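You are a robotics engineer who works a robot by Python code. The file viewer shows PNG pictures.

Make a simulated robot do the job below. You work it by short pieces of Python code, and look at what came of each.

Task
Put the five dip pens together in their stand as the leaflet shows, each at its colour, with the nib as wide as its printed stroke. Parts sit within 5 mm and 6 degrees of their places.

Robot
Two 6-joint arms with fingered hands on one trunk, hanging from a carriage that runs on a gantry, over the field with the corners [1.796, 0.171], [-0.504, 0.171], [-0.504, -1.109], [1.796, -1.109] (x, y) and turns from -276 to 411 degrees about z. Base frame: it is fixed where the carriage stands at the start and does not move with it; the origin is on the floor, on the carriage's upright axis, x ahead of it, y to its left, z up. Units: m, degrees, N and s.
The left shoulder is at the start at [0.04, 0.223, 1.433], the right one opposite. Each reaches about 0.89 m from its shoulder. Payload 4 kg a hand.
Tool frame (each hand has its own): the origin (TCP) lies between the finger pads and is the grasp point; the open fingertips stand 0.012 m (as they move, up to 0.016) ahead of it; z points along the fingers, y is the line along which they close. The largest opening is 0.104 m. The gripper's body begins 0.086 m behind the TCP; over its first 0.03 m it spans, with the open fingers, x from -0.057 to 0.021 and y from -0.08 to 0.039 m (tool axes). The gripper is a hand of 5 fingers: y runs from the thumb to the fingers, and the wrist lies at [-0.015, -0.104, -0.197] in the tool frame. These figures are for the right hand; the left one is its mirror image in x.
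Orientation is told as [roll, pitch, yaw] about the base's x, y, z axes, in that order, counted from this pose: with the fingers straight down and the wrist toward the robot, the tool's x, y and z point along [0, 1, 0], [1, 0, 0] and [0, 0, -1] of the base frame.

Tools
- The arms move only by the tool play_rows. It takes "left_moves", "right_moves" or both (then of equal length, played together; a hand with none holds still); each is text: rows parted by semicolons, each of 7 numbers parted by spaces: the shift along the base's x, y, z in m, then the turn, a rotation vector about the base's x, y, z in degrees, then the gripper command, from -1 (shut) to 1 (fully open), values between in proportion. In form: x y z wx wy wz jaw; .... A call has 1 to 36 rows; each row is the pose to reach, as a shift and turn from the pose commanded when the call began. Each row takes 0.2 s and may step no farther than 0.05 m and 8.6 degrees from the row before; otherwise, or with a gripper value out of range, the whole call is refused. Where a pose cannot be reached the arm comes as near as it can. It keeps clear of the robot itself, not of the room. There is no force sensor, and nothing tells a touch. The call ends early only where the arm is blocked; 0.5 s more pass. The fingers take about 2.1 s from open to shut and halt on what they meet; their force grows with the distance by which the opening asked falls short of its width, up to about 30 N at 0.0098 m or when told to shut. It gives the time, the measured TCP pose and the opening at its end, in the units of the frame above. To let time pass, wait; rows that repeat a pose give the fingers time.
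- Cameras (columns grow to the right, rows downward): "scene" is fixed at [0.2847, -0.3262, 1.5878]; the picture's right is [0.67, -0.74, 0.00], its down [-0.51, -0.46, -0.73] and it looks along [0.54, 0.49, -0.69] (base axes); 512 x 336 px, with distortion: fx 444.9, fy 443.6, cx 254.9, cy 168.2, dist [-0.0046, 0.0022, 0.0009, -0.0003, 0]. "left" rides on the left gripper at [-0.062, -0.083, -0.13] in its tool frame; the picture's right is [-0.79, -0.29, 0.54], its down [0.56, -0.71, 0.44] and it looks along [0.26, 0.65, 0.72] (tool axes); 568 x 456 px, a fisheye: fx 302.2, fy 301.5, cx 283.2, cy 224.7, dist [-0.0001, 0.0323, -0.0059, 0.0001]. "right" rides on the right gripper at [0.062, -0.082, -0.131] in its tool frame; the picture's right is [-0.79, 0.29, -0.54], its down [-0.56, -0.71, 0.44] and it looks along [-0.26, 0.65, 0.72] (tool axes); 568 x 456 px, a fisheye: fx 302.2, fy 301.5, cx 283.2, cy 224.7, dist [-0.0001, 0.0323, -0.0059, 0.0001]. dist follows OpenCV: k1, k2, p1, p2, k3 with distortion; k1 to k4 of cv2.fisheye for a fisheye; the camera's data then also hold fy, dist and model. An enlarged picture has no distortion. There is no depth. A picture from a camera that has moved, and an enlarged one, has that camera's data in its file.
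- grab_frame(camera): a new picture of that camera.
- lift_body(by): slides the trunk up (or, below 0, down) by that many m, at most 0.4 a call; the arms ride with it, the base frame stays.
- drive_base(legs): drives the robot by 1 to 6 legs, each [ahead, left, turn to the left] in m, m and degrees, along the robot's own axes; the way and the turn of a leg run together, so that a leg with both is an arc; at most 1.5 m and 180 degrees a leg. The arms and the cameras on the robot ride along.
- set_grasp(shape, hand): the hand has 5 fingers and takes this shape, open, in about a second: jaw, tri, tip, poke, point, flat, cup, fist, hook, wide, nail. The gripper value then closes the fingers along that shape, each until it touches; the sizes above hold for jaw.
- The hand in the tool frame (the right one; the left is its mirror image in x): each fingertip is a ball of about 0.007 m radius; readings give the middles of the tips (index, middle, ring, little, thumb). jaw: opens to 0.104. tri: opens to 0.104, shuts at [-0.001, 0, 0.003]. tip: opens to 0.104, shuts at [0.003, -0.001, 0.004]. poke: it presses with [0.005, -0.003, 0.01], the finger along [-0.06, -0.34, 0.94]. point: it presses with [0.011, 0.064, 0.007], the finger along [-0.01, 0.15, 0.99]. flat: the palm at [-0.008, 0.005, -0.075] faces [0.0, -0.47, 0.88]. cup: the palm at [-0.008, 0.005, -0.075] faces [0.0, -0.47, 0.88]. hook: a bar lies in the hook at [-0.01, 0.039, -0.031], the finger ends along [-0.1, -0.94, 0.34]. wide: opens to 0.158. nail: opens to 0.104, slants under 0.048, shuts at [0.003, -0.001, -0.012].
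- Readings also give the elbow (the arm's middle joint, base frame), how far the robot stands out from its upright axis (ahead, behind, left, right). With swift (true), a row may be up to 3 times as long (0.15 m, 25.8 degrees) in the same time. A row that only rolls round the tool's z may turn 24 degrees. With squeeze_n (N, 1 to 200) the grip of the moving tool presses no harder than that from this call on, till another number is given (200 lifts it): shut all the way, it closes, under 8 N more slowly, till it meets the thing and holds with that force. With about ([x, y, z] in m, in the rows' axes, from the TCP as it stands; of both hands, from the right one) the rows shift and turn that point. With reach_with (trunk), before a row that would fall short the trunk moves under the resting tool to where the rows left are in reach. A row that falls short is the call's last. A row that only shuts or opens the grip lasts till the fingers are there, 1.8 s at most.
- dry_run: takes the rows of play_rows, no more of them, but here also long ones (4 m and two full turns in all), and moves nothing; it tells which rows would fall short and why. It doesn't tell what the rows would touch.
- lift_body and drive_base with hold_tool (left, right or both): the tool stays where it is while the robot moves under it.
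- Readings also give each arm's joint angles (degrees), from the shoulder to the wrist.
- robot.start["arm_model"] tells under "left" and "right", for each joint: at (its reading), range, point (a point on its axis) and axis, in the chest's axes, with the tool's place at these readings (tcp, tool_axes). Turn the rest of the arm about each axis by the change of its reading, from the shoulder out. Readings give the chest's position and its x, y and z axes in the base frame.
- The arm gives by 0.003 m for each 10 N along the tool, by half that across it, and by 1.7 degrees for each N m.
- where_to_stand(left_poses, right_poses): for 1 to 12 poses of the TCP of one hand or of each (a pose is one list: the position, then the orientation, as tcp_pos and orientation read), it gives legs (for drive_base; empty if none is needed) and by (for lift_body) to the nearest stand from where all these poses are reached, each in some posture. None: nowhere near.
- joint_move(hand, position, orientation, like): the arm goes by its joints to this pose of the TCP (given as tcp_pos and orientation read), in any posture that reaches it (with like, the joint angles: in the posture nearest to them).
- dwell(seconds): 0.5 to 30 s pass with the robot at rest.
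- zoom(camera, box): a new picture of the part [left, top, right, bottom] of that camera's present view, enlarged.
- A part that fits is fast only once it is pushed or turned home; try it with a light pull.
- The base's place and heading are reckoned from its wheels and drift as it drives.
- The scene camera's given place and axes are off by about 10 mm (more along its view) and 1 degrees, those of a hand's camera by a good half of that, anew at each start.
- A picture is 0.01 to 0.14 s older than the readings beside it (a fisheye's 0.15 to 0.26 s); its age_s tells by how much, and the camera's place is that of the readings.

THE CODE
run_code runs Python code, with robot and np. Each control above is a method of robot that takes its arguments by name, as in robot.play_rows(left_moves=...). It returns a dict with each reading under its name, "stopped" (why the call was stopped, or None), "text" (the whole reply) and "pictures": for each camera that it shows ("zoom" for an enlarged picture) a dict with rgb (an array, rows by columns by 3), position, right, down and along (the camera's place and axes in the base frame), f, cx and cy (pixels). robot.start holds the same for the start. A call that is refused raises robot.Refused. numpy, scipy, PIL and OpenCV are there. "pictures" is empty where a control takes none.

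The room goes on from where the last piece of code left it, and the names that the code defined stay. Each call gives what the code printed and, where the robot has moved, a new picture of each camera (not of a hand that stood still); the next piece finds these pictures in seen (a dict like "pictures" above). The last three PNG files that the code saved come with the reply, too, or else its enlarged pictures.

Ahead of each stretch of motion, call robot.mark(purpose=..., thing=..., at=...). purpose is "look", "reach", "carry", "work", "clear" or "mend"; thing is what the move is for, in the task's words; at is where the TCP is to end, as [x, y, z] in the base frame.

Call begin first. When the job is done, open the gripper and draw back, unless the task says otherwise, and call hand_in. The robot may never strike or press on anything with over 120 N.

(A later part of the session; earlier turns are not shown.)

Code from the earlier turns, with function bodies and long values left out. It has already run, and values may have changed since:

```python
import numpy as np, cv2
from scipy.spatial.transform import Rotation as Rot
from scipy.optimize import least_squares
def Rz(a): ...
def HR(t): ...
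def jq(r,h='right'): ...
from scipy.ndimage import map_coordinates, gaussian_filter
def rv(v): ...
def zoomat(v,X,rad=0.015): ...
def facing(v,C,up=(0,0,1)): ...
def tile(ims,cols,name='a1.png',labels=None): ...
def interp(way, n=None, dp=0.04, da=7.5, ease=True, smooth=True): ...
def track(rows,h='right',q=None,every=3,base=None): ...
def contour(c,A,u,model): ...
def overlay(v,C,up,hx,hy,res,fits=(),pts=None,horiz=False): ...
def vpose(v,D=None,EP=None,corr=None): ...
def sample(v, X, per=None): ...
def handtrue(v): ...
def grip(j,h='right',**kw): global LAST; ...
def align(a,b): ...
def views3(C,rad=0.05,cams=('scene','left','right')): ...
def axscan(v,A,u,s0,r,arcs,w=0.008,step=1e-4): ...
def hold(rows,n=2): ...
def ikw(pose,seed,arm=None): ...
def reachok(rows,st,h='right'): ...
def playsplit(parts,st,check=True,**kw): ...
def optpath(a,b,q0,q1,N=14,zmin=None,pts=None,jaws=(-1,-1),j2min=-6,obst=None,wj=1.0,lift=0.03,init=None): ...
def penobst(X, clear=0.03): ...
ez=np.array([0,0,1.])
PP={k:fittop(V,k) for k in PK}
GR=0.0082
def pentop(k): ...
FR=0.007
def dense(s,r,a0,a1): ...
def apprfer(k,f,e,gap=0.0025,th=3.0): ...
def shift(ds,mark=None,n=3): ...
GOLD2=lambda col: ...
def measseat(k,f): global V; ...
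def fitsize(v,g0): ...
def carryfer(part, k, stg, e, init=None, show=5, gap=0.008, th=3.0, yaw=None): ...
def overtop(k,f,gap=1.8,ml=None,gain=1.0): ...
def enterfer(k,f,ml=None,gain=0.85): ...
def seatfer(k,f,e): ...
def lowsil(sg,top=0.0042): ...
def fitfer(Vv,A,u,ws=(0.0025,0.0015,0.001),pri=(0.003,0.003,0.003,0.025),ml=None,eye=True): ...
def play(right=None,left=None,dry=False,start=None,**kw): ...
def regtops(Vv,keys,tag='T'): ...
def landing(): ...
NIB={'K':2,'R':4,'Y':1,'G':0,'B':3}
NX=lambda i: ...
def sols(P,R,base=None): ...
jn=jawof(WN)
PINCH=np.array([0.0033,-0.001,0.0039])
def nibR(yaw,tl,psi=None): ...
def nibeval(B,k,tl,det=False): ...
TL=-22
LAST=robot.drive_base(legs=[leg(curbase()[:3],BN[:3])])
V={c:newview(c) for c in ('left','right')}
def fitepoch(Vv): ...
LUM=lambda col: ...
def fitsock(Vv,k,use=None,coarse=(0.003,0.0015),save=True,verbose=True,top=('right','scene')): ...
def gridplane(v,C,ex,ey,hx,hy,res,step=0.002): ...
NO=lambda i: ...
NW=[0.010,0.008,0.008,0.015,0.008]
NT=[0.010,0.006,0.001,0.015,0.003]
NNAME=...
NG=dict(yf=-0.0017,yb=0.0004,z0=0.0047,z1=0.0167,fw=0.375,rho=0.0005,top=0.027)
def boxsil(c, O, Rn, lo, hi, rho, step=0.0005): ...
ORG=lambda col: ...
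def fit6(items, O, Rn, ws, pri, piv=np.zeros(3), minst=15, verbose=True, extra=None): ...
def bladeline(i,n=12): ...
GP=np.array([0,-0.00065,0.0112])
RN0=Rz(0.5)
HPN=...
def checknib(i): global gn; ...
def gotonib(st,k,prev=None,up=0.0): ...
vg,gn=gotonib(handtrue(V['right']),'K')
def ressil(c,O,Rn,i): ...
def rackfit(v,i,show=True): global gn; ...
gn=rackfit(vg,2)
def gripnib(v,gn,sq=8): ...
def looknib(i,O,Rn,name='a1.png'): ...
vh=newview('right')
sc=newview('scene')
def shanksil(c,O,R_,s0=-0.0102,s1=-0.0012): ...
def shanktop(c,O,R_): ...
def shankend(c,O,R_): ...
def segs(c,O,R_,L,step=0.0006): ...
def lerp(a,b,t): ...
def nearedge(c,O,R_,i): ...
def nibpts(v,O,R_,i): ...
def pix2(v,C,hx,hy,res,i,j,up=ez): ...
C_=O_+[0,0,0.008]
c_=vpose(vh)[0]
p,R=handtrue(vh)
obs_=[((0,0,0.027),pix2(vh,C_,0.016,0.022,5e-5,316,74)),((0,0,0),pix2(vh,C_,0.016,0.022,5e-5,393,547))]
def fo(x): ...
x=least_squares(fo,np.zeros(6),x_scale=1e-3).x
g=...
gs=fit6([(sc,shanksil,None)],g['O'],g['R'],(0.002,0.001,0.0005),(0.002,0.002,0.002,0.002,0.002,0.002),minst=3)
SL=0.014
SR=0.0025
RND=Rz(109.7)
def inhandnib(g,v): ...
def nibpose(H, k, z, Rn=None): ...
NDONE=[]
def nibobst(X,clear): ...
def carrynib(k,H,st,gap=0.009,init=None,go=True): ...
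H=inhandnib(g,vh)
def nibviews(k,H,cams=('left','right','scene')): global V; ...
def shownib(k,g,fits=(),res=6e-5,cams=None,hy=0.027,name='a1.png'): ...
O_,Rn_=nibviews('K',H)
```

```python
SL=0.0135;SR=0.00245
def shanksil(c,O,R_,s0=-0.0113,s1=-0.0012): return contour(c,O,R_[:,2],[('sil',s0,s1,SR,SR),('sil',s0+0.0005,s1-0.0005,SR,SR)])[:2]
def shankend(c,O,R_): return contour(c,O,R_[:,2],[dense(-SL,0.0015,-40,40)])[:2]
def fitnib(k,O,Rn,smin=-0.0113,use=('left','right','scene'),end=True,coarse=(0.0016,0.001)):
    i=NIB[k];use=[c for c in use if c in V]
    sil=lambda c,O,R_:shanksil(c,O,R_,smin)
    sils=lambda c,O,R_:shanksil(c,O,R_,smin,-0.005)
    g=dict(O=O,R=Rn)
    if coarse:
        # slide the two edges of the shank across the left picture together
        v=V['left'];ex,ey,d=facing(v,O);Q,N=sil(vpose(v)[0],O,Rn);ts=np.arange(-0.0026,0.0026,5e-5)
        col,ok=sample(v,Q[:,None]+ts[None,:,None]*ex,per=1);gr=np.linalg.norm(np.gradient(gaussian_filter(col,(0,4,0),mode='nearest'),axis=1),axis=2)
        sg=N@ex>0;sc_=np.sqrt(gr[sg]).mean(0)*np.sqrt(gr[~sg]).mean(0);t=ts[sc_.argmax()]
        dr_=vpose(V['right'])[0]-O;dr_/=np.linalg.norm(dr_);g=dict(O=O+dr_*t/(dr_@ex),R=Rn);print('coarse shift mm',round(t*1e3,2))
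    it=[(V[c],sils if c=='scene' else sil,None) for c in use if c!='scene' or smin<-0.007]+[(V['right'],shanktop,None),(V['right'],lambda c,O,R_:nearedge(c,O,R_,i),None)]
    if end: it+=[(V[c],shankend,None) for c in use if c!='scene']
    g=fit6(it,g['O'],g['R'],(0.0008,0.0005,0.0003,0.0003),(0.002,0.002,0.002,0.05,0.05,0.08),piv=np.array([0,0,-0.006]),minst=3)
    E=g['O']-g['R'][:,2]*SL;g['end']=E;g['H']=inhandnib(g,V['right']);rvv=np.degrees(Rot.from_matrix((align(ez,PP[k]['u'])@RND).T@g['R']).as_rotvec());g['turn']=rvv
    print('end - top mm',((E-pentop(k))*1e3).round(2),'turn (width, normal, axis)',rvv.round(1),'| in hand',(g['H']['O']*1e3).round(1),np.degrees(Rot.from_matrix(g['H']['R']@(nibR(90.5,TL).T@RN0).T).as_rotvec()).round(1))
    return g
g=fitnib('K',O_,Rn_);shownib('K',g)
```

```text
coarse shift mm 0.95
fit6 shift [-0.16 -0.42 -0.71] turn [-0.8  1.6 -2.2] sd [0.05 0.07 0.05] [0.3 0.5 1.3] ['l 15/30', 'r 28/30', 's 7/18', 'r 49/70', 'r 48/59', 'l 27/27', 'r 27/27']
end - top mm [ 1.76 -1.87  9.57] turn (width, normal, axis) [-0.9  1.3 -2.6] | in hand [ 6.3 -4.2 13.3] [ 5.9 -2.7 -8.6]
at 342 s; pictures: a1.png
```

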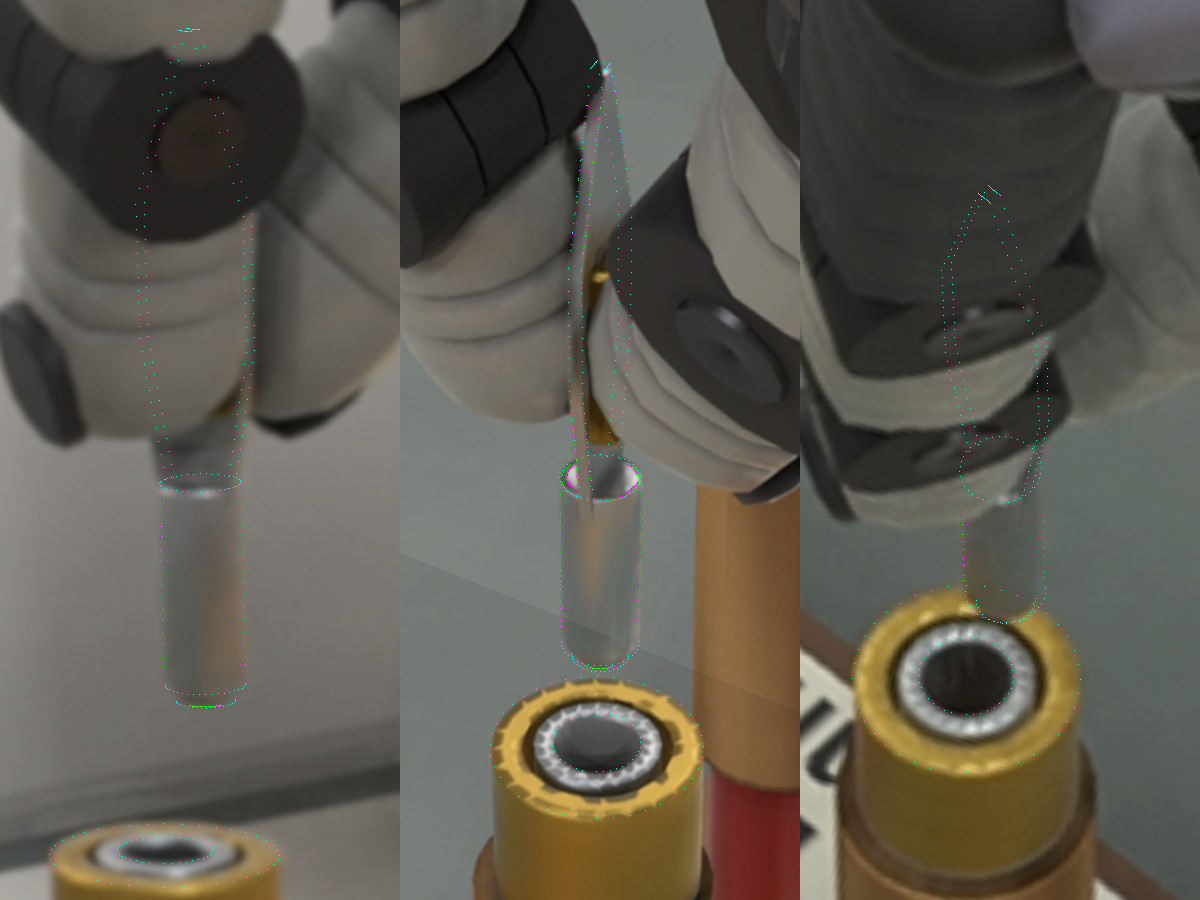

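```python
gs=fitsock(V,'K',coarse=None)
def apprnib(k,g,gap=0.0025,rot=True):
    st=handtrue(V['right']);H=g['H'];Rn=None if rot else g['R']
    playsplit([(None,hold([(*nibpose(H,k,gap+0.003,Rn),-1),(*nibpose(H,k,gap,Rn),-1)],3))],st)
    O,Rn=nibviews(k,H);g=fitnib(k,O,Rn,coarse=None,end=False);shownib(k,g);return g
g=apprnib('K',g);landing()
```

```text
fit A [0.4871 0.0714 0.7689] u [-0.0001  0.0033  1.    ] sd mm [0.03 0.06 0.07] deg [0.05 0.07] dr [0.05 0.05 0.04 0.09 0.09] ['l 30/74', 'r 46/74', 's 17/74', 'r 95/119', 's 119/119']
   K top moved mm [-0.01 -0.04 -0.03] lean [-0.01  0.19]
t 343.0 stopped None tcp [0.4881, 0.0738, 0.96] [-16.1, -16.2, 173.7] w 0.0 q [-0.7, -1.5, 0.0, 104.1, 10.8, -49.3, -33.5] z 1.432
  off target mm [-0.24  0.68  0.66] deg [-0.23  0.21  0.03]
  registered [('left', (6, 0.11), ['tK', 'sK', 'sR', 'sY', 'sG', 'e0']), ('right', (16, 0.05), ['tK', 'sK', 'tR', 'sR', 'tY', 'sY', 'tG', 'sG', 'tB', 'sB', 'e0', 'e1', 'e2', 'e3', 'e4', 'e5'])]
fit6 shift [-0.12  0.15 -0.26] turn [-1.   2.  -0.8] sd [0.06 0.08 0.15] [0.5 1.1 1.5] ['l 16/30', 'r 24/30', 's 13/18', 'r 46/70', 'r 25/59']
end - top mm [-0.11 -0.6   2.41] turn (width, normal, axis) [-0.7  2.2 -0.7] | in hand [ 6.1 -4.  13.7] [ 7.8 -1.5 -8.1]
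cmd [-0.3 -0.8 -3.7] err mm [-0.54 -0.1  -0.26] deg [-0.1  -0.02  0.02] | dq cmd [ 0.16 -0.14 -0.9   0.11  0.62 -0.48] q err [ 0.23 -0.04 -0.43  0.06  0.08 -0.14] read [ 0.  -0.1 -0.7  0.1  0.5 -0.3] | left [-0.    0.02 -0.02]
cmd [ -0.2  -0.7 -10.1] err mm [-0.34  0.4   0.6 ] deg [ 0.35 -0.08 -0.03] | dq cmd [-0.02 -1.61 -1.1  -5.07  1.76  0.46] q err [-0.13 -0.1   0.33 -0.47  0.05  0.19] read [ 0.  -1.8 -1.5 -5.5  1.7 -0.2] | left [-0.02  0.06 -0.01]
cmd [-0.6 -1.9 -7.6] err mm [-0.03  0.13  0.28] deg [ 0.05  0.02 -0.04] | dq cmd [-2.73 -0.26  4.04 -0.79 -0.89  1.6 ] q err [ 0.15 -0.   -0.27  0.02  0.17 -0.07] read [ 0.2 -0.1 -1.7  0.   1.4 -0.4] | left [-0.02 -0.04  0.01]
cmd [ 0.2 -0.3 -4.3] err mm [-0.08  0.22 -0.42] deg [0.03 0.05 0.01] | dq cmd [-1.28 -0.07  1.81 -0.36 -0.44  0.7 ] q err [-0.15  0.01  0.21  0.02 -0.02  0.02] read [ 0.2  0.  -1.2  0.2  1.  -0.3] | left [-0.03 -0.04  0.06]
cmd [-0.1 -0.1 -9.7] err mm [ 0.04  0.33 -0.05] deg [-0.   -0.25 -0.04] | dq cmd [  7.42  -0.3  -15.25   1.35   5.29  -4.09] q err [ 0.23 -0.06 -0.43 -0.38  0.1   0.2 ] read [ 2.8 -0.1 -6.4  0.2  1.3 -0.5] | left [ 0.02  0.07 -0.03]
cmd [-1.4  1.3 -7.1] err mm [-0.09 -0.41  0.14] deg [-0.29  0.23  0.04] | dq cmd [-0.4   1.42 -0.97  3.93  2.22 -3.49] q err [-0.05  0.15  0.09  0.44  0.02  0.1 ] read [-0.4  1.5 -0.9  4.3  2.3 -3.4] | left [-0.02  0.16 -0.09]
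at 343 s; pictures: scene, right, a1.png
```

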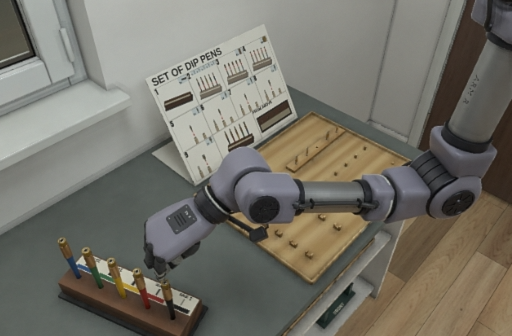

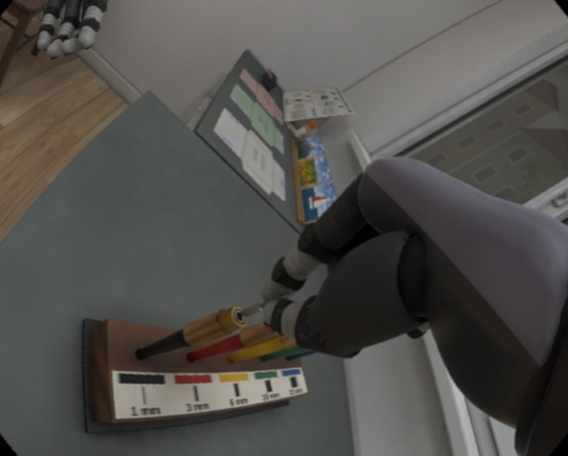

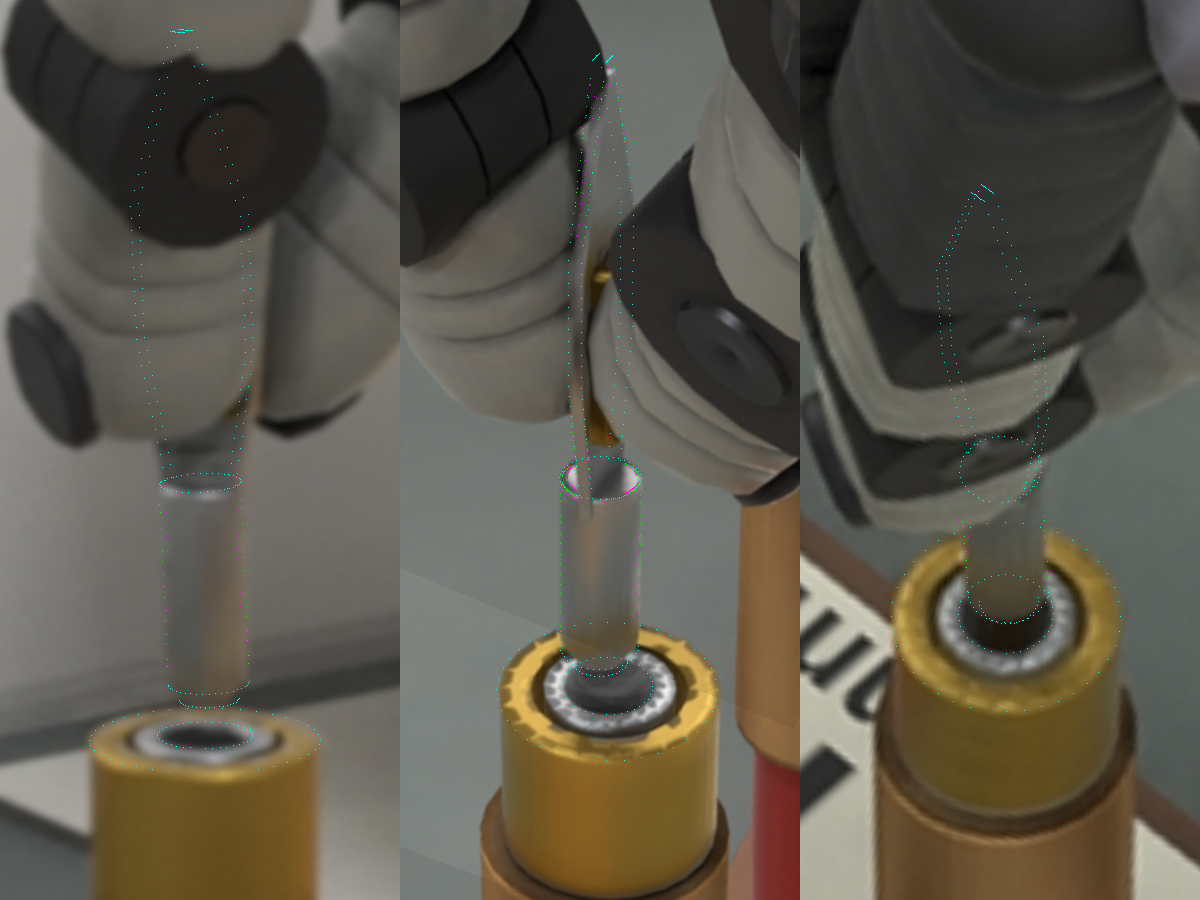

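```python
def enternib(k,g,gain=0.9,depth=3.5):
    d=(g['end']-pentop(k))*1e3;x,y=-gain*d[:2]
    shift([(x,y,min(0,1.2-d[2])),(x,y,min(0,0.2-d[2])),(x,y,-1.5-d[2]),(x,y,-depth-d[2])],mark=('work',NNAME[k],pentop(k)+[0,0,0.015]),n=2)
    O,Rn=nibviews(k,g['H']);g=fitnib(k,O,Rn,smin=-SL+depth*1e-3+0.002,coarse=None,end=False,use=('left','right'));gs=fitsock(V,k,coarse=(0.002,0.001),save=False,verbose=False,top=());shownib(k,g);return g,gs
g,gs=enternib('K',g)
```

```text
t 344.3 stopped None tcp [0.4868, 0.0767, 0.9539] [-16.0, -16.1, 173.7] w 0.0 q [-0.5, -1.3, 0.0, 102.8, 11.2, -48.2, -33.7] z 1.432
  off target mm [-2.4   1.52  1.28] deg [0.07 0.11 0.03]
  registered [('left', (6, 0.03), ['tK', 'sK', 'sR', 'sY', 'sG', 'e0']), ('right', (16, 0.06), ['tK', 'sK', 'tR', 'sR', 'tY', 'sY', 'tG', 'sG', 'tB', 'sB', 'e0', 'e1', 'e2', 'e3', 'e4', 'e5'])]
fit6 shift [-0.07 -0.76  0.18] turn [ 1.2 -0.3 -3.2] sd [0.08 0.1  0.16] [0.7 1.4 1.6] ['l 12/18', 'r 17/18', 'r 39/70', 'r 32/59']
end - top mm [-1.79  0.49 -3.28] turn (width, normal, axis) [ 0.5  1.9 -3.9] | in hand [ 6.8 -4.  13.3] [ 7.7 -2.  -4.8]
   K top moved mm [-1.94  0.75 -0.26] lean [-0.73  0.44]
at 344 s; pictures: scene, right, a1.png
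```

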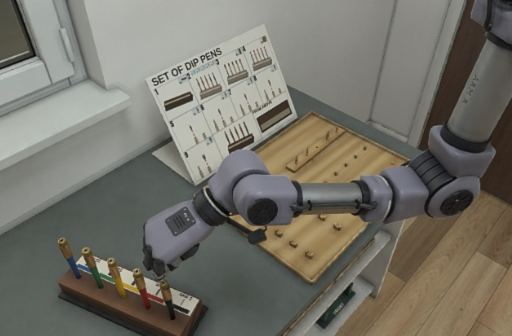

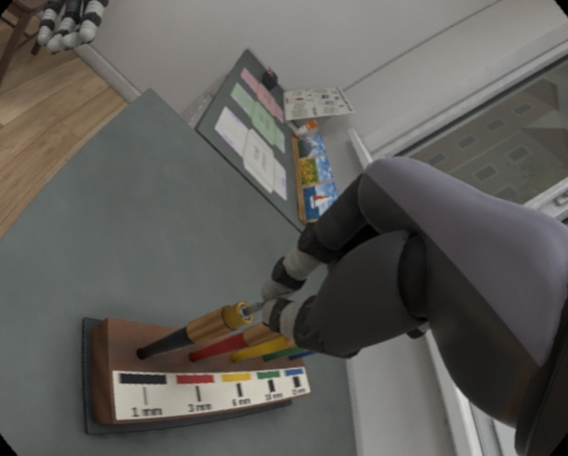

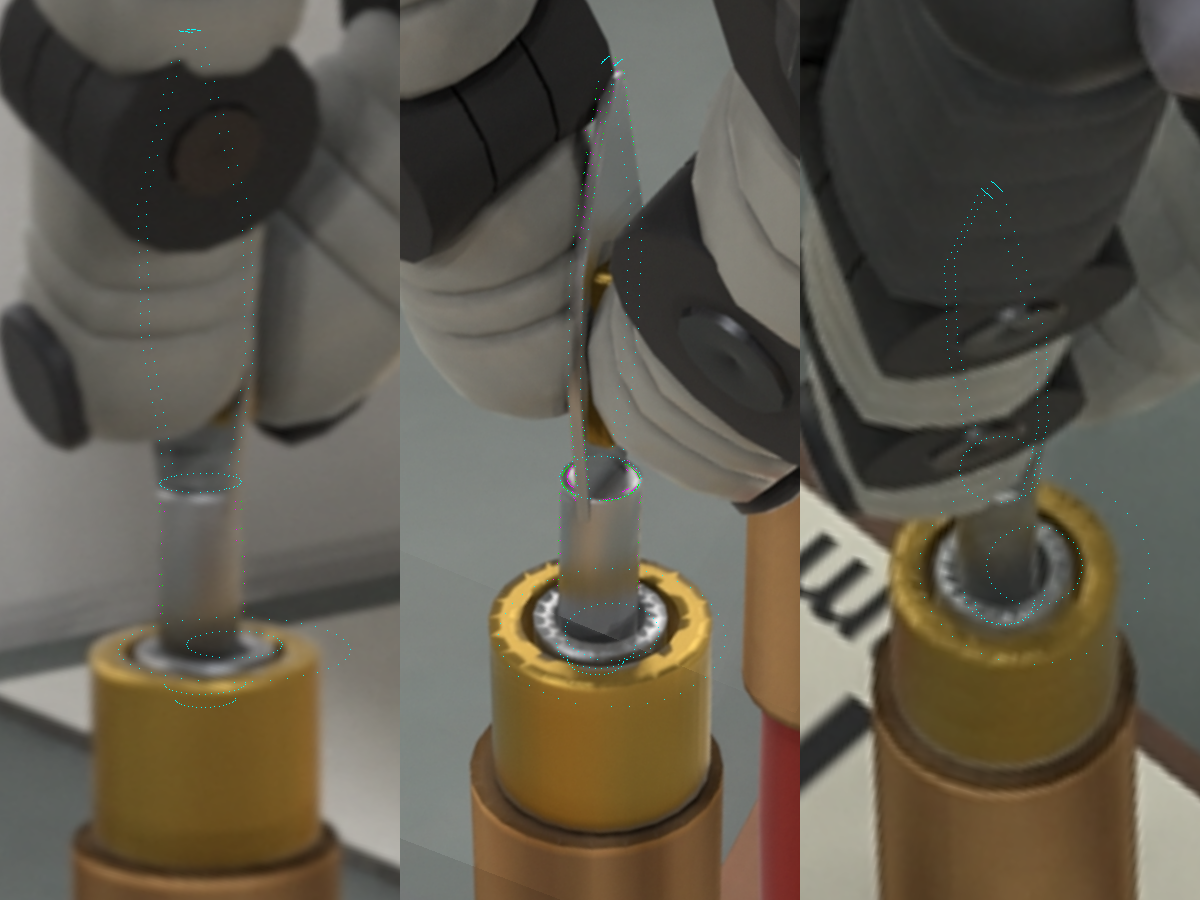

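```python
st=handtrue(V['right']);d=(g['end']-pentop('K'))*1e3;H=g['H']
shift([(-0.4*d[0],-0.4*d[1],-2.0),(-0.75*d[0],-0.75*d[1],-4.5),(-0.8*d[0],-0.8*d[1],-6.5),(-0.8*d[0],-0.8*d[1],-11-d[2])],n=2)
def measdeep(k,H):
    O,Rn=nibviews(k,H);i=NIB[k]
    it=[(V['right'],shanktop,None),(V['right'],lambda c,O,R_:nearedge(c,O,R_,i),None),(V['left'],lambda c,O,R_:contour(c,O,R_[:,2],[('sil',-0.002,-0.0005,SR,SR)]*3)[:2],None)]
    g=fit6(it,O,Rn,(0.0008,0.0005,0.0003),(0.001,0.001,0.001,0.04,0.02,0.06),piv=np.array([0,0,0.005]),minst=3)
    g['end']=g['O']-g['R'][:,2]*SL;g['H']=inhandnib(g,V['right']);g['turn']=np.degrees(Rot.from_matrix(RND.T@g['R']).as_rotvec())
    print('by the hand: shank top over pen top',((O-pentop(k))*1e3).round(2),'| fitted',((g['O']-pentop(k))*1e3).round(2),'turn',g['turn'].round(1))
    gs=fitsock(V,k,coarse=(0.002,0.001),save=False,verbose=False,top=(),use=['left','right']);shownib(k,g,res=5e-5,hy=0.024,cams=['left','right']);return g,gs
g,gs=measdeep('K',H)
```

```text
t 345.6 stopped None tcp [0.4885, 0.0756, 0.9482] [-16.1, -16.3, 173.7] w 0.0 q [-1.0, -1.2, 0.0, 102.0, 11.5, -46.9, -34.1] z 1.4321
  off target mm [ 0.5   1.67 -0.29] deg [ 0.02  0.03 -0.03]
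  registered [('left', (6, 0.08), ['tK', 'sK', 'sR', 'sY', 'sG', 'e0']), ('right', (16, 0.07), ['tK', 'sK', 'tR', 'sR', 'tY', 'sY', 'tG', 'sG', 'tB', 'sB', 'e0', 'e1', 'e2', 'e3', 'e4', 'e5'])]
fit6 shift [-0.31  0.17  0.53] turn [-0.5 -0.8  0.2] sd [0.1  0.12 0.13] [0.4 0.8 1.5] ['r 42/70', 'r 39/59', 'l 9/12']
by the hand: shank top over pen top [0.59 0.38 3.21] | fitted [0.3  0.63 3.73] turn [ 0.   1.2 -3.7]
   K top moved mm [ 0.39  0.35 -0.24] lean [0.29 0.13]
at 346 s; pictures: scene, right, a1.png
```

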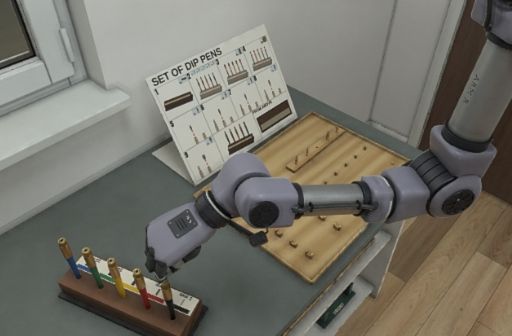

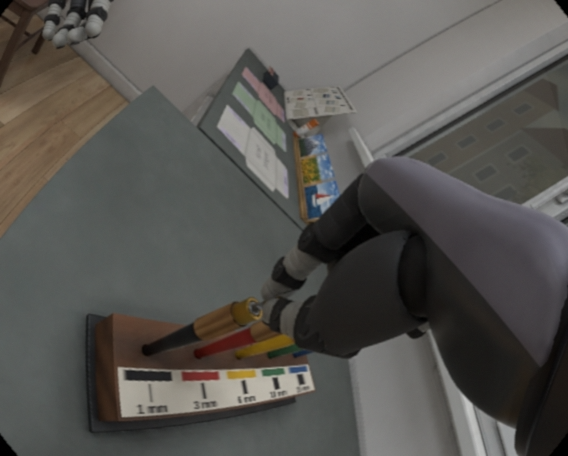

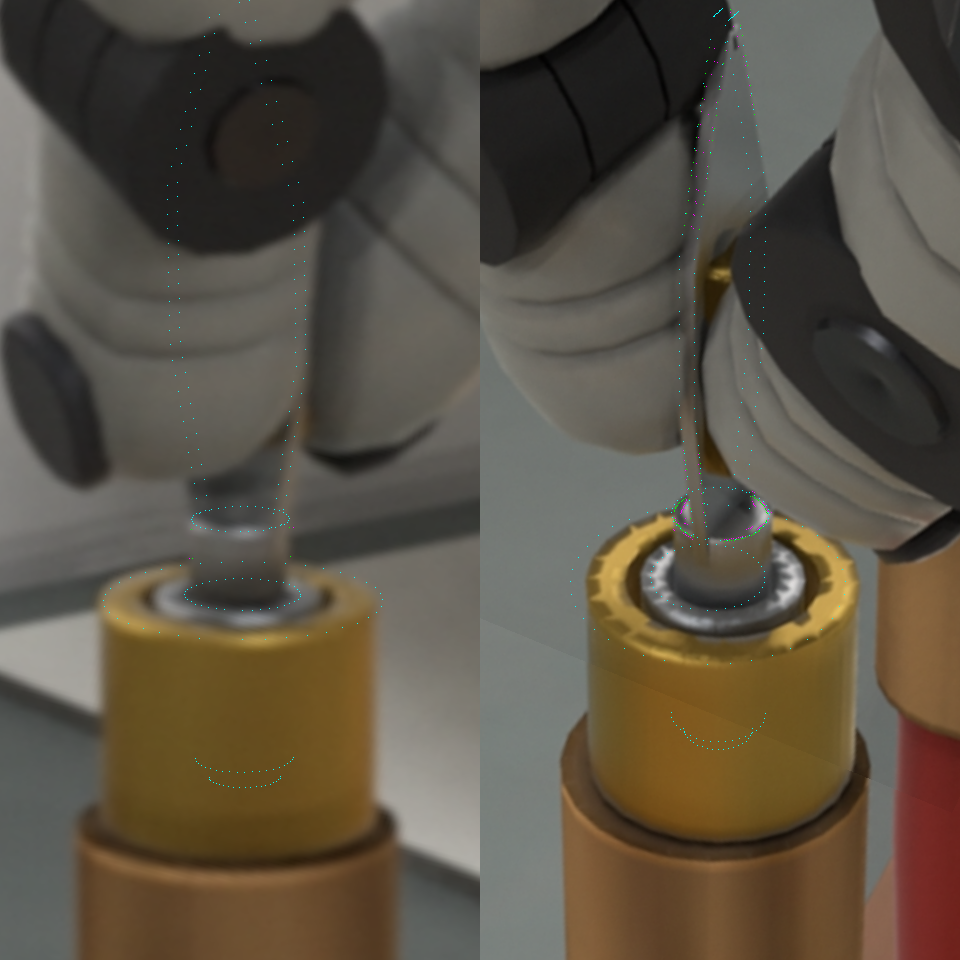

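```python
def spinview(v,O,Rn,i,res=2.5e-5):
    return overlay(v,O+Rn[:,2]*0.0125,Rn[:,2],0.0045,0.0155,res,pts=nibpts(v,O,Rn,i))
for z in (0.0,0.012,0.024): zoomat(V['right'],g['O']+[0,0,z],0.008)
it=lambda v:[(v,shanktop,None),(v,lambda c,O,R_:nearedge(c,O,R_,2),None),(v,lambda c,O,R_:contour(c,O,R_[:,2],[('sil',-0.0024,-0.0006,SR,SR)]*6)[:2],None)]
g0=fit6(it(vg),gn['O'],gn['R'],(0.0006,0.0004,0.0003),(0.0005,0.0005,0.0005,0.01,0.01,0.1),piv=np.array([0,0,0.005]),minst=2)
g1=fit6(it(V['right']),g['O'],g['R'],(0.0006,0.0004,0.0003),(0.0005,0.0005,0.0005,0.03,0.02,0.1),piv=np.array([0,0,0.005]),minst=2)
for v,gg,R0 in ((vg,g0,RN0),(V['right'],g1,RND)):
    c=(vpose(v)[0]-gg['O'])@R0;print('camera azimuth off blade plane',np.degrees(np.arctan2(-c[1],-c[0])).round(1),'turn',np.degrees(Rot.from_matrix(R0.T@gg['R']).as_rotvec()).round(1))
tile([spinview(vg,g0['O'],g0['R'],2),overlay(vg,g0['O']+[0,0,0.0125],ez,0.0045,0.0155,2.5e-5),spinview(V['right'],g1['O'],g1['R'],2),overlay(V['right'],g1['O']+g1['R'][:,2]*0.0125,g1['R'][:,2],0.0045,0.0155,2.5e-5)],4)
```

```text
fit6 shift [0.06 0.46 0.33] turn [ 0.2 -0.3 -0.5] sd [0.36 0.15 0.3 ] [0.3 0.5 1.4] ['r 64/70', 'r 54/59', 'r 24/24']
fit6 shift [0.02 0.01 0.09] turn [-1.1  0.7 -2.1] sd [0.27 0.31 0.27] [0.5 0.8 1.4] ['r 44/70', 'r 35/59', 'r 18/24']
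camera azimuth off blade plane 21.9 turn [ 0.2 -0.3 -0.4]
camera azimuth off blade plane 21.5 turn [-1.   1.9 -5.7]
at 346 s; pictures: a1.png
```

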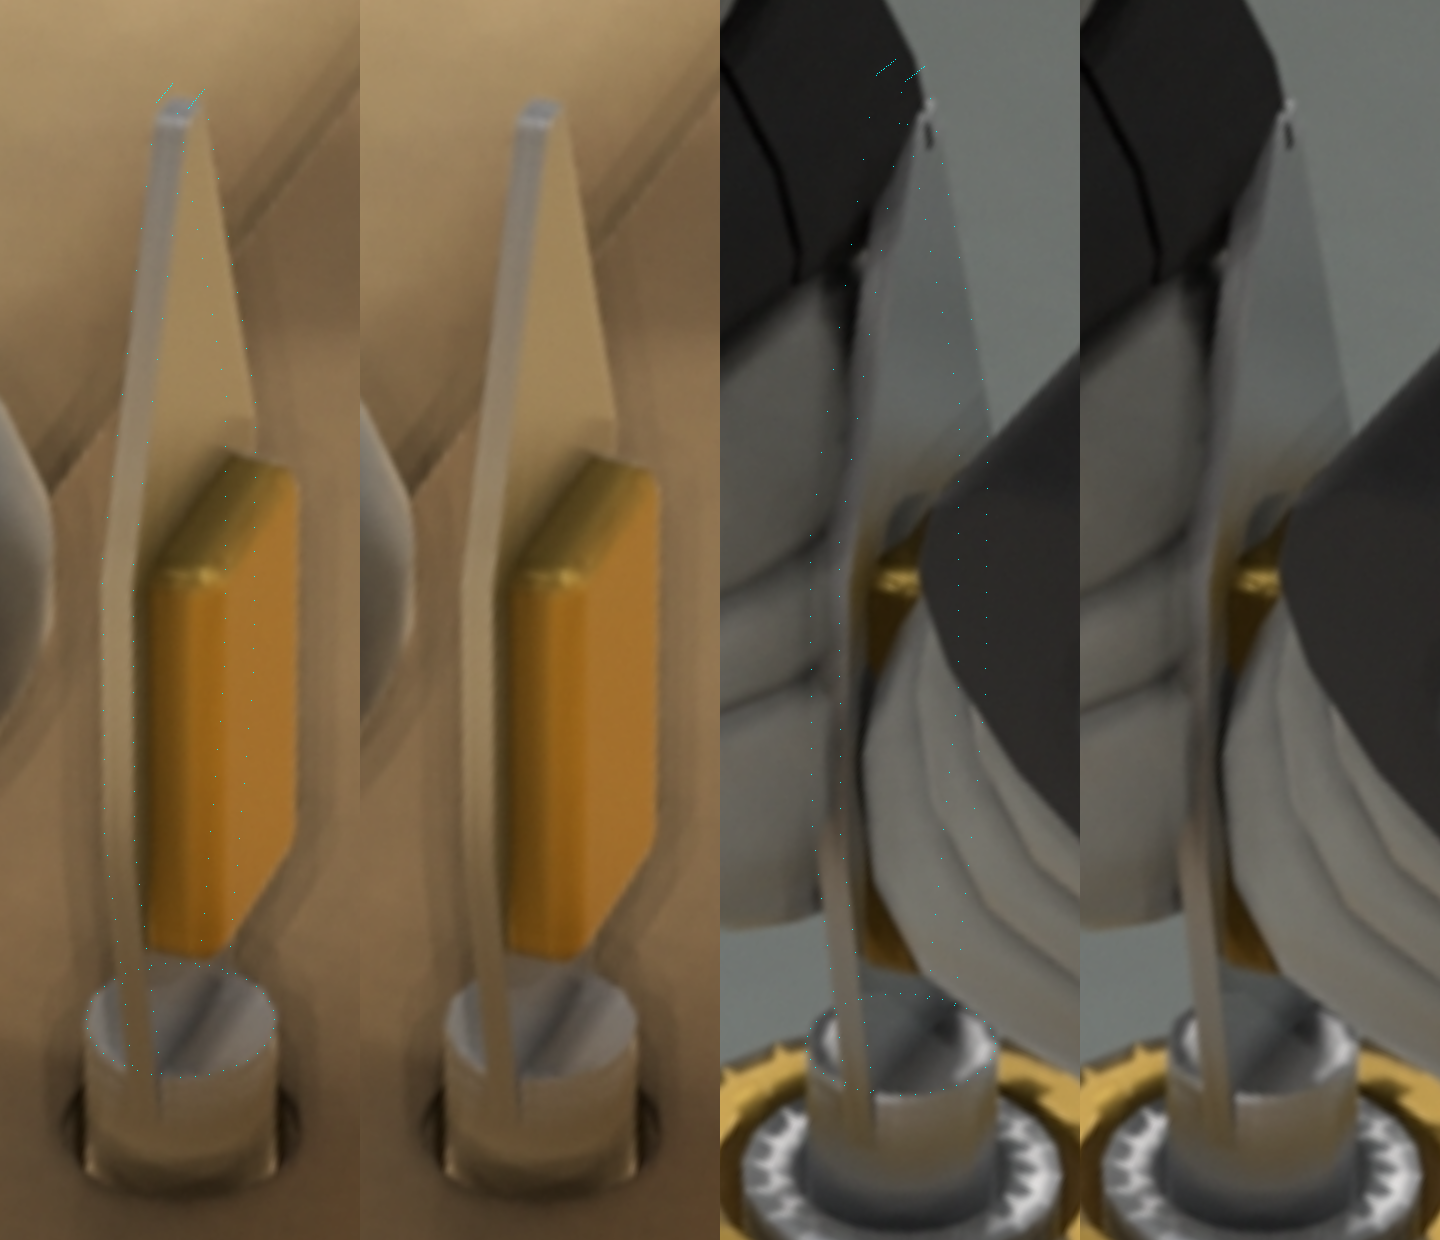

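```python
def nearedge(c,O,R_,i):
    w,t=NW[i]/2,NT[i]/2;T=NG['top']-0.0003;L=[]
    for y in (0.0004,-0.0004): L+=[(lerp((-SR,y,0),(-w,y,0.0085),0.1),lerp((-SR,y,0),(-w,y,0.0085),0.7),(0,y,0))]
    L.append((lerp((-w,-0.0004,0.0167),(-t,-0.0004,T),0.1),lerp((-w,-0.0004,0.0167),(-t,-0.0004,T),0.9),(0,-1,0)))
    L+=[(lerp((w,-0.0004,0.0167),(t,-0.0004,T),0.3),lerp((w,-0.0004,0.0167),(t,-0.0004,T),0.95),(1,0,0))]*2
    return segs(c,O,R_,L)
shift([(0,0,-1.0),(0,0,-2.2),(0,0,-2.2),(0,0,-2.2),(0,0,0.5),(0,0,3.6)],mark=('work',NNAME['K'],pentop('K')+[0,0,0.018]),n=3)
g,gs=measdeep('K',g['H'])
for c in ('left','right'):
    ts,gg=axscan(V[c],gs['A'],gs['u'],0.1143,GR,[(-50,50)],0.004);print(c,'sleeve bottom shift mm',ts[gg.argmax()]*1e3)
```

```text
t 347.5 stopped None tcp [0.4893, 0.0748, 0.949] [-16.0, -16.2, 173.7] w 0.0 q [-1.0, -1.2, 0.0, 102.5, 11.4, -47.4, -33.9] z 1.432
  off target mm [-0.11 -0.02 -0.82] deg [-0.06 -0.08 -0.07]
  registered [('left', (6, 0.09), ['tK', 'sK', 'sR', 'sY', 'sG', 'e0']), ('right', (16, 0.06), ['tK', 'sK', 'tR', 'sR', 'tY', 'sY', 'tG', 'sG', 'tB', 'sB', 'e0', 'e1', 'e2', 'e3', 'e4', 'e5'])]
fit6 shift [ 0.18  0.36 -0.36] turn [-1.4  0.4 -3.3] sd [0.12 0.14 0.13] [0.6 1.  1.4] ['r 41/70', 'r 41/52', 'l 9/12']
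by the hand: shank top over pen top [ 0.83 -0.12  5.94] | fitted [1.14 0.23 5.58] turn [-1.5  1.8 -7. ]
   K top moved mm [ 0.94  0.28 -0.25] lean [0.61 0.18]
left sleeve bottom shift mm 0.9999999999999913
right sleeve bottom shift mm 1.199999999999991
at 348 s; pictures: scene, a1.png
```

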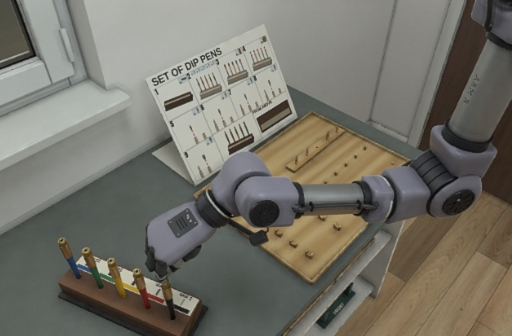

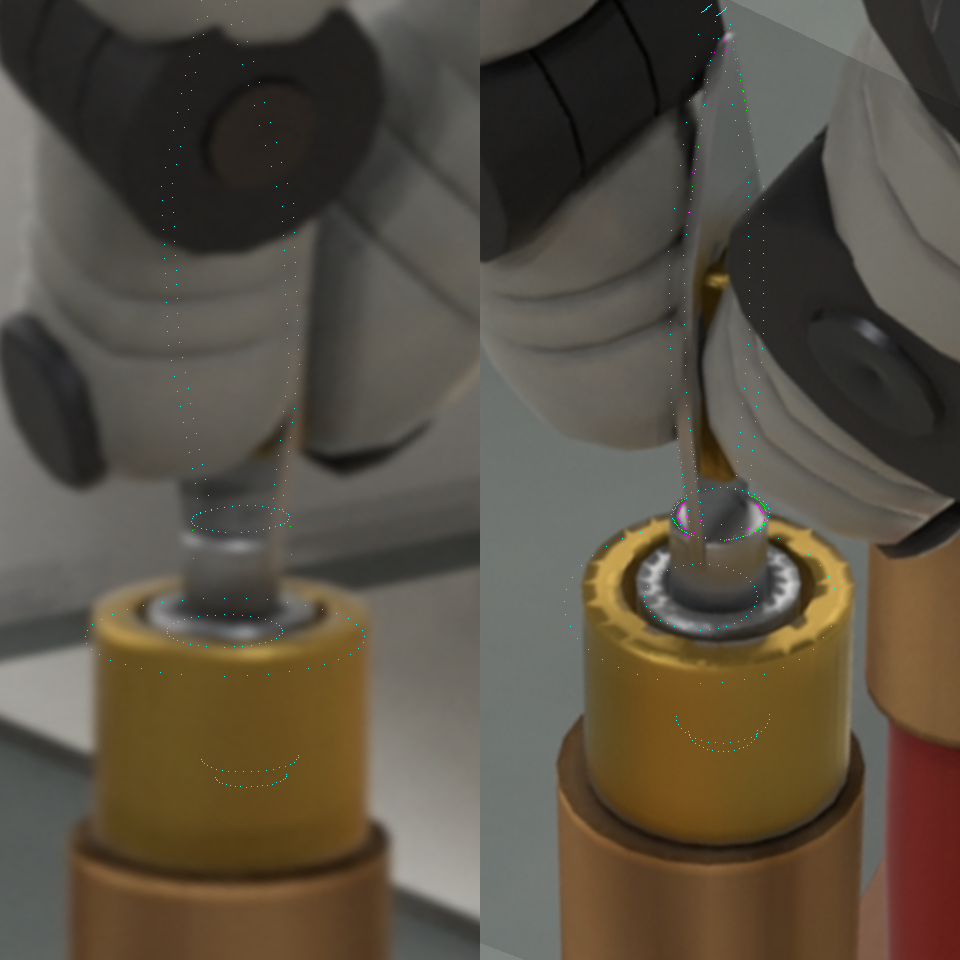

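```python
shift([(-0.4,-0.1,-1.0),(-0.6,-0.2,-1.7)],n=1)
robot.mark(purpose='clear',thing=NNAME['K'],at=(pentop('K')+[0,0,0.05]).tolist());grip(jn)
def checkfree(k,cams=('left','right','scene'),res=5e-5,name='a1.png'):
    global V
    i=NIB[k];V=views3([pentop(k)+[0,0,0.014]],0.025,cams=cams);regtops(V,[])
    gs=fitsock(V,k,coarse=(0.002,0.001),verbose=False,top=(),use=['left','right'])
    O=pentop(k)+PP[k]['u']*0.0036;Rn=align(ez,PP[k]['u'])@RND;v=V['right']
    for z in (0.0,0.012,0.024): zoomat(v,O+[0,0,z],0.008)
    g=fit6([(v,lambda c,O,R_:ressil(c,O,R_,i),ORG),(v,shanktop,None),(v,lambda c,O,R_:nearedge(c,O,R_,i),None),(v,lambda c,O,R_:contour(c,O,R_[:,2],[('sil',-0.0024,-0.0006,SR,SR)]*6)[:2],None)],O,Rn,(0.001,0.0006,0.0004,0.0003),(0.0004,0.0004,0.0004,0.02,0.02,0.12),piv=np.array([0,0,-0.003]),minst=3)
    print('free nib: top of shank over pen top',((g['O']-pentop(k))*1e3).round(2),'turn',np.degrees(Rot.from_matrix(RND.T@g['R']).as_rotvec()).round(1))
    tile([overlay(V[c],g['O']+[0,0,0.009],ez,0.011,0.02,res,[g],pts=nibpts(V[c],g['O'],g['R'],i)) for c in V],3,name);return g
g=checkfree('K')
```

```text
t 348.2 stopped None tcp [0.4881, 0.0745, 0.9482] [-16.0, -16.1, 173.6] w 0.0 q [-0.8, -1.3, 0.0, 102.0, 11.3, -47.1, -34.1] z 1.432
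  off target mm [-0.71  0.89  0.03] deg [-0.    0.03  0.  ]
t 349.7 stopped None tcp [0.4882, 0.0744, 0.948] [-16.0, -16.3, 173.8] w 0.0152 q [-0.8, -1.3, 0.0, 102.0, 11.3, -47.1, -34.1] z 1.432
  tips [[0.0072, 0.0143, 0.004], [-0.0096, -0.0037, -0.0475], [0.0004, -0.0158, 0.0029]]
  registered [('left', (6, 0.05), ['tK', 'sK', 'sR', 'sY', 'sG', 'e0']), ('right', (16, 0.05), ['tK', 'sK', 'tR', 'sR', 'tY', 'sY', 'tG', 'sG', 'tB', 'sB', 'e0', 'e1', 'e2', 'e3', 'e4', 'e5'])]
   K top moved mm [-0.92 -0.6  -0.24] lean [ 0.03 -0.13]
fit6 shift [-0.01  0.48  0.4 ] turn [ 0.3 -0.9 -6. ] sd [0.22 0.25 0.23] [0.4 0.6 1. ] ['r 55/64', 'r 33/70', 'r 51/52', 'r 18/24']
free nib: top of shank over pen top [0.02 0.43 3.99] turn [ 0.3 -1.  -6. ]
at 350 s; pictures: scene, right, a1.png
```

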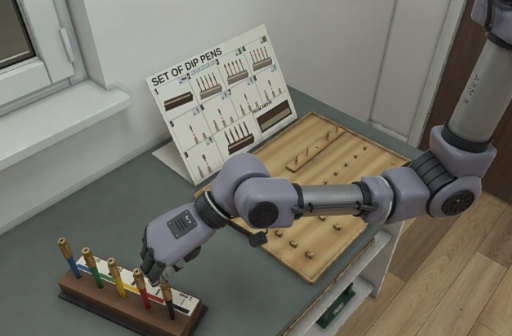

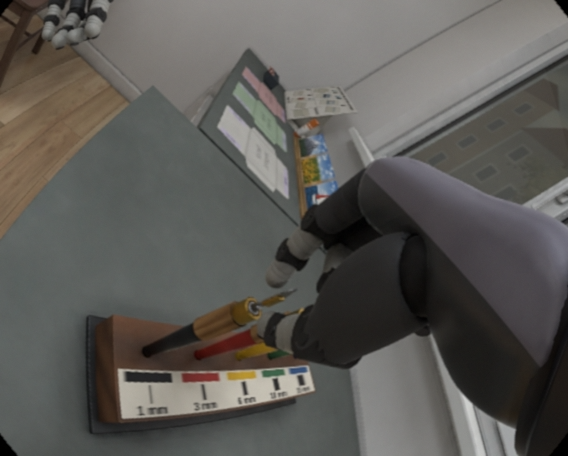

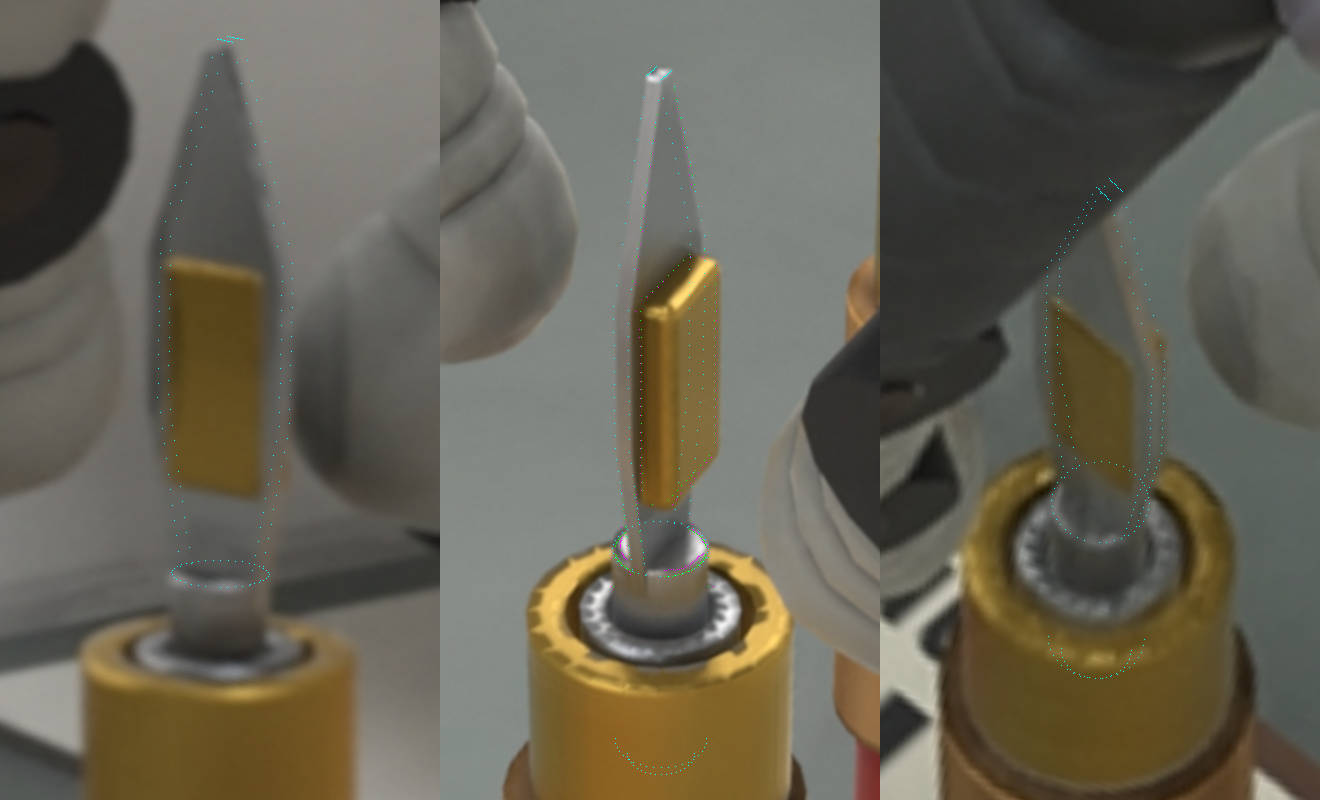

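```python
def turnnib(k,g,ang,mark='mend'):
    st=handtrue(V['right']);C=g['O']+g['R']@GP;H0=Hlast
    P=C-st[1]@(H0['O']+H0['R']@GP);R2=Rz(ang)@st[1];P2=C-R2@(H0['O']+H0['R']@GP)
    print('pinch shift mm',((P-st[0])*1e3).round(2))
    playsplit([((mark,NNAME[k],P2),[(P,st[1],-1),(P,st[1],-1),(*[(P+P2)/2,Rz(ang/2)@st[1]],-1),(P2,R2,-1),(P2,R2,-1),(P2,R2,-1)])],st)
Hlast=dict(O=np.array([6.5,-4.0,13.3])*1e-3,R=H['R'])
st=handtrue(V['right']);C=g['O']+g['R']@GP;print('grip point in tool now',(C-st[0])@st[1],'before',Hlast['O']+Hlast['R']@GP)
```

```text
grip point in tool now [ 0.0037 -0.0012  0.0031] before [ 0.0029 -0.0014  0.003 ]
at 350 s; pictures: none, as the robot has not moved
```

```python
def turnnib(k,g,ang,mark='mend'):
    st=handtrue(V['right']);C=g['O']+g['R']@GP
    robot.mark(purpose=mark,thing=NNAME[k],at=st[0].tolist());grip(-1)
    rows=[(C+Rz(ang*s_)@(st[0]-C),Rz(ang*s_)@st[1],-1) for s_ in (0.3,0.75,1)]
    playsplit([(None,hold(rows,2))],st)
    robot.mark(purpose='clear',thing=NNAME[k],at=(pentop(k)+[0,0,0.05]).tolist());grip(jn)
turnnib('K',g,6.0)
g=checkfree('K')
```

```text
t 351.4 stopped None tcp [0.4882, 0.0744, 0.9479] [-16.0, -16.3, 173.8] w 0.0016 q [-0.8, -1.3, 0.0, 102.0, 11.3, -47.1, -34.1] z 1.432
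  tips [[0.0057, 0.0038, 0.0032], [-0.0098, -0.0027, -0.0523], [-0.0008, -0.0072, 0.0019]]
t 352.6 stopped None tcp [0.4888, 0.0752, 0.9487] [-16.3, -16.1, 179.7] w 0.0008 q [-0.6, 1.9, 0.0, 102.7, 19.8, -49.4, -40.4] z 1.432
  off target mm [0.92 0.62 1.01] deg [ 0.22 -0.13 -0.02]
t 354.1 stopped None tcp [0.4887, 0.0751, 0.9487] [-16.2, -16.1, 179.7] w 0.0156 q [-0.6, 1.9, 0.0, 102.8, 19.8, -49.5, -40.4] z 1.432
  tips [[0.0067, 0.0125, 0.0041], [-0.0102, -0.0046, -0.049], [-0.0008, -0.0147, 0.0029]]
  registered [('left', (6, 0.03), ['tK', 'sK', 'sR', 'sY', 'sG', 'e0']), ('right', (16, 0.05), ['tK', 'sK', 'tR', 'sR', 'tY', 'sY', 'tG', 'sG', 'tB', 'sB', 'e0', 'e1', 'e2', 'e3', 'e4', 'e5'])]
   K top moved mm [-0.54  0.49 -0.  ] lean [-0.11  0.12]
fit6 shift [0.13 0.33 0.04] turn [ 0.6 -1.1 -4.2] sd [0.25 0.23 0.23] [0.4 0.6 1.1] ['r 57/64', 'r 32/70', 'r 49/52', 'r 18/24']
free nib: top of shank over pen top [0.16 0.29 3.64] turn [ 0.5 -1.  -4.2]
at 354 s; pictures: scene, right, a1.png
```

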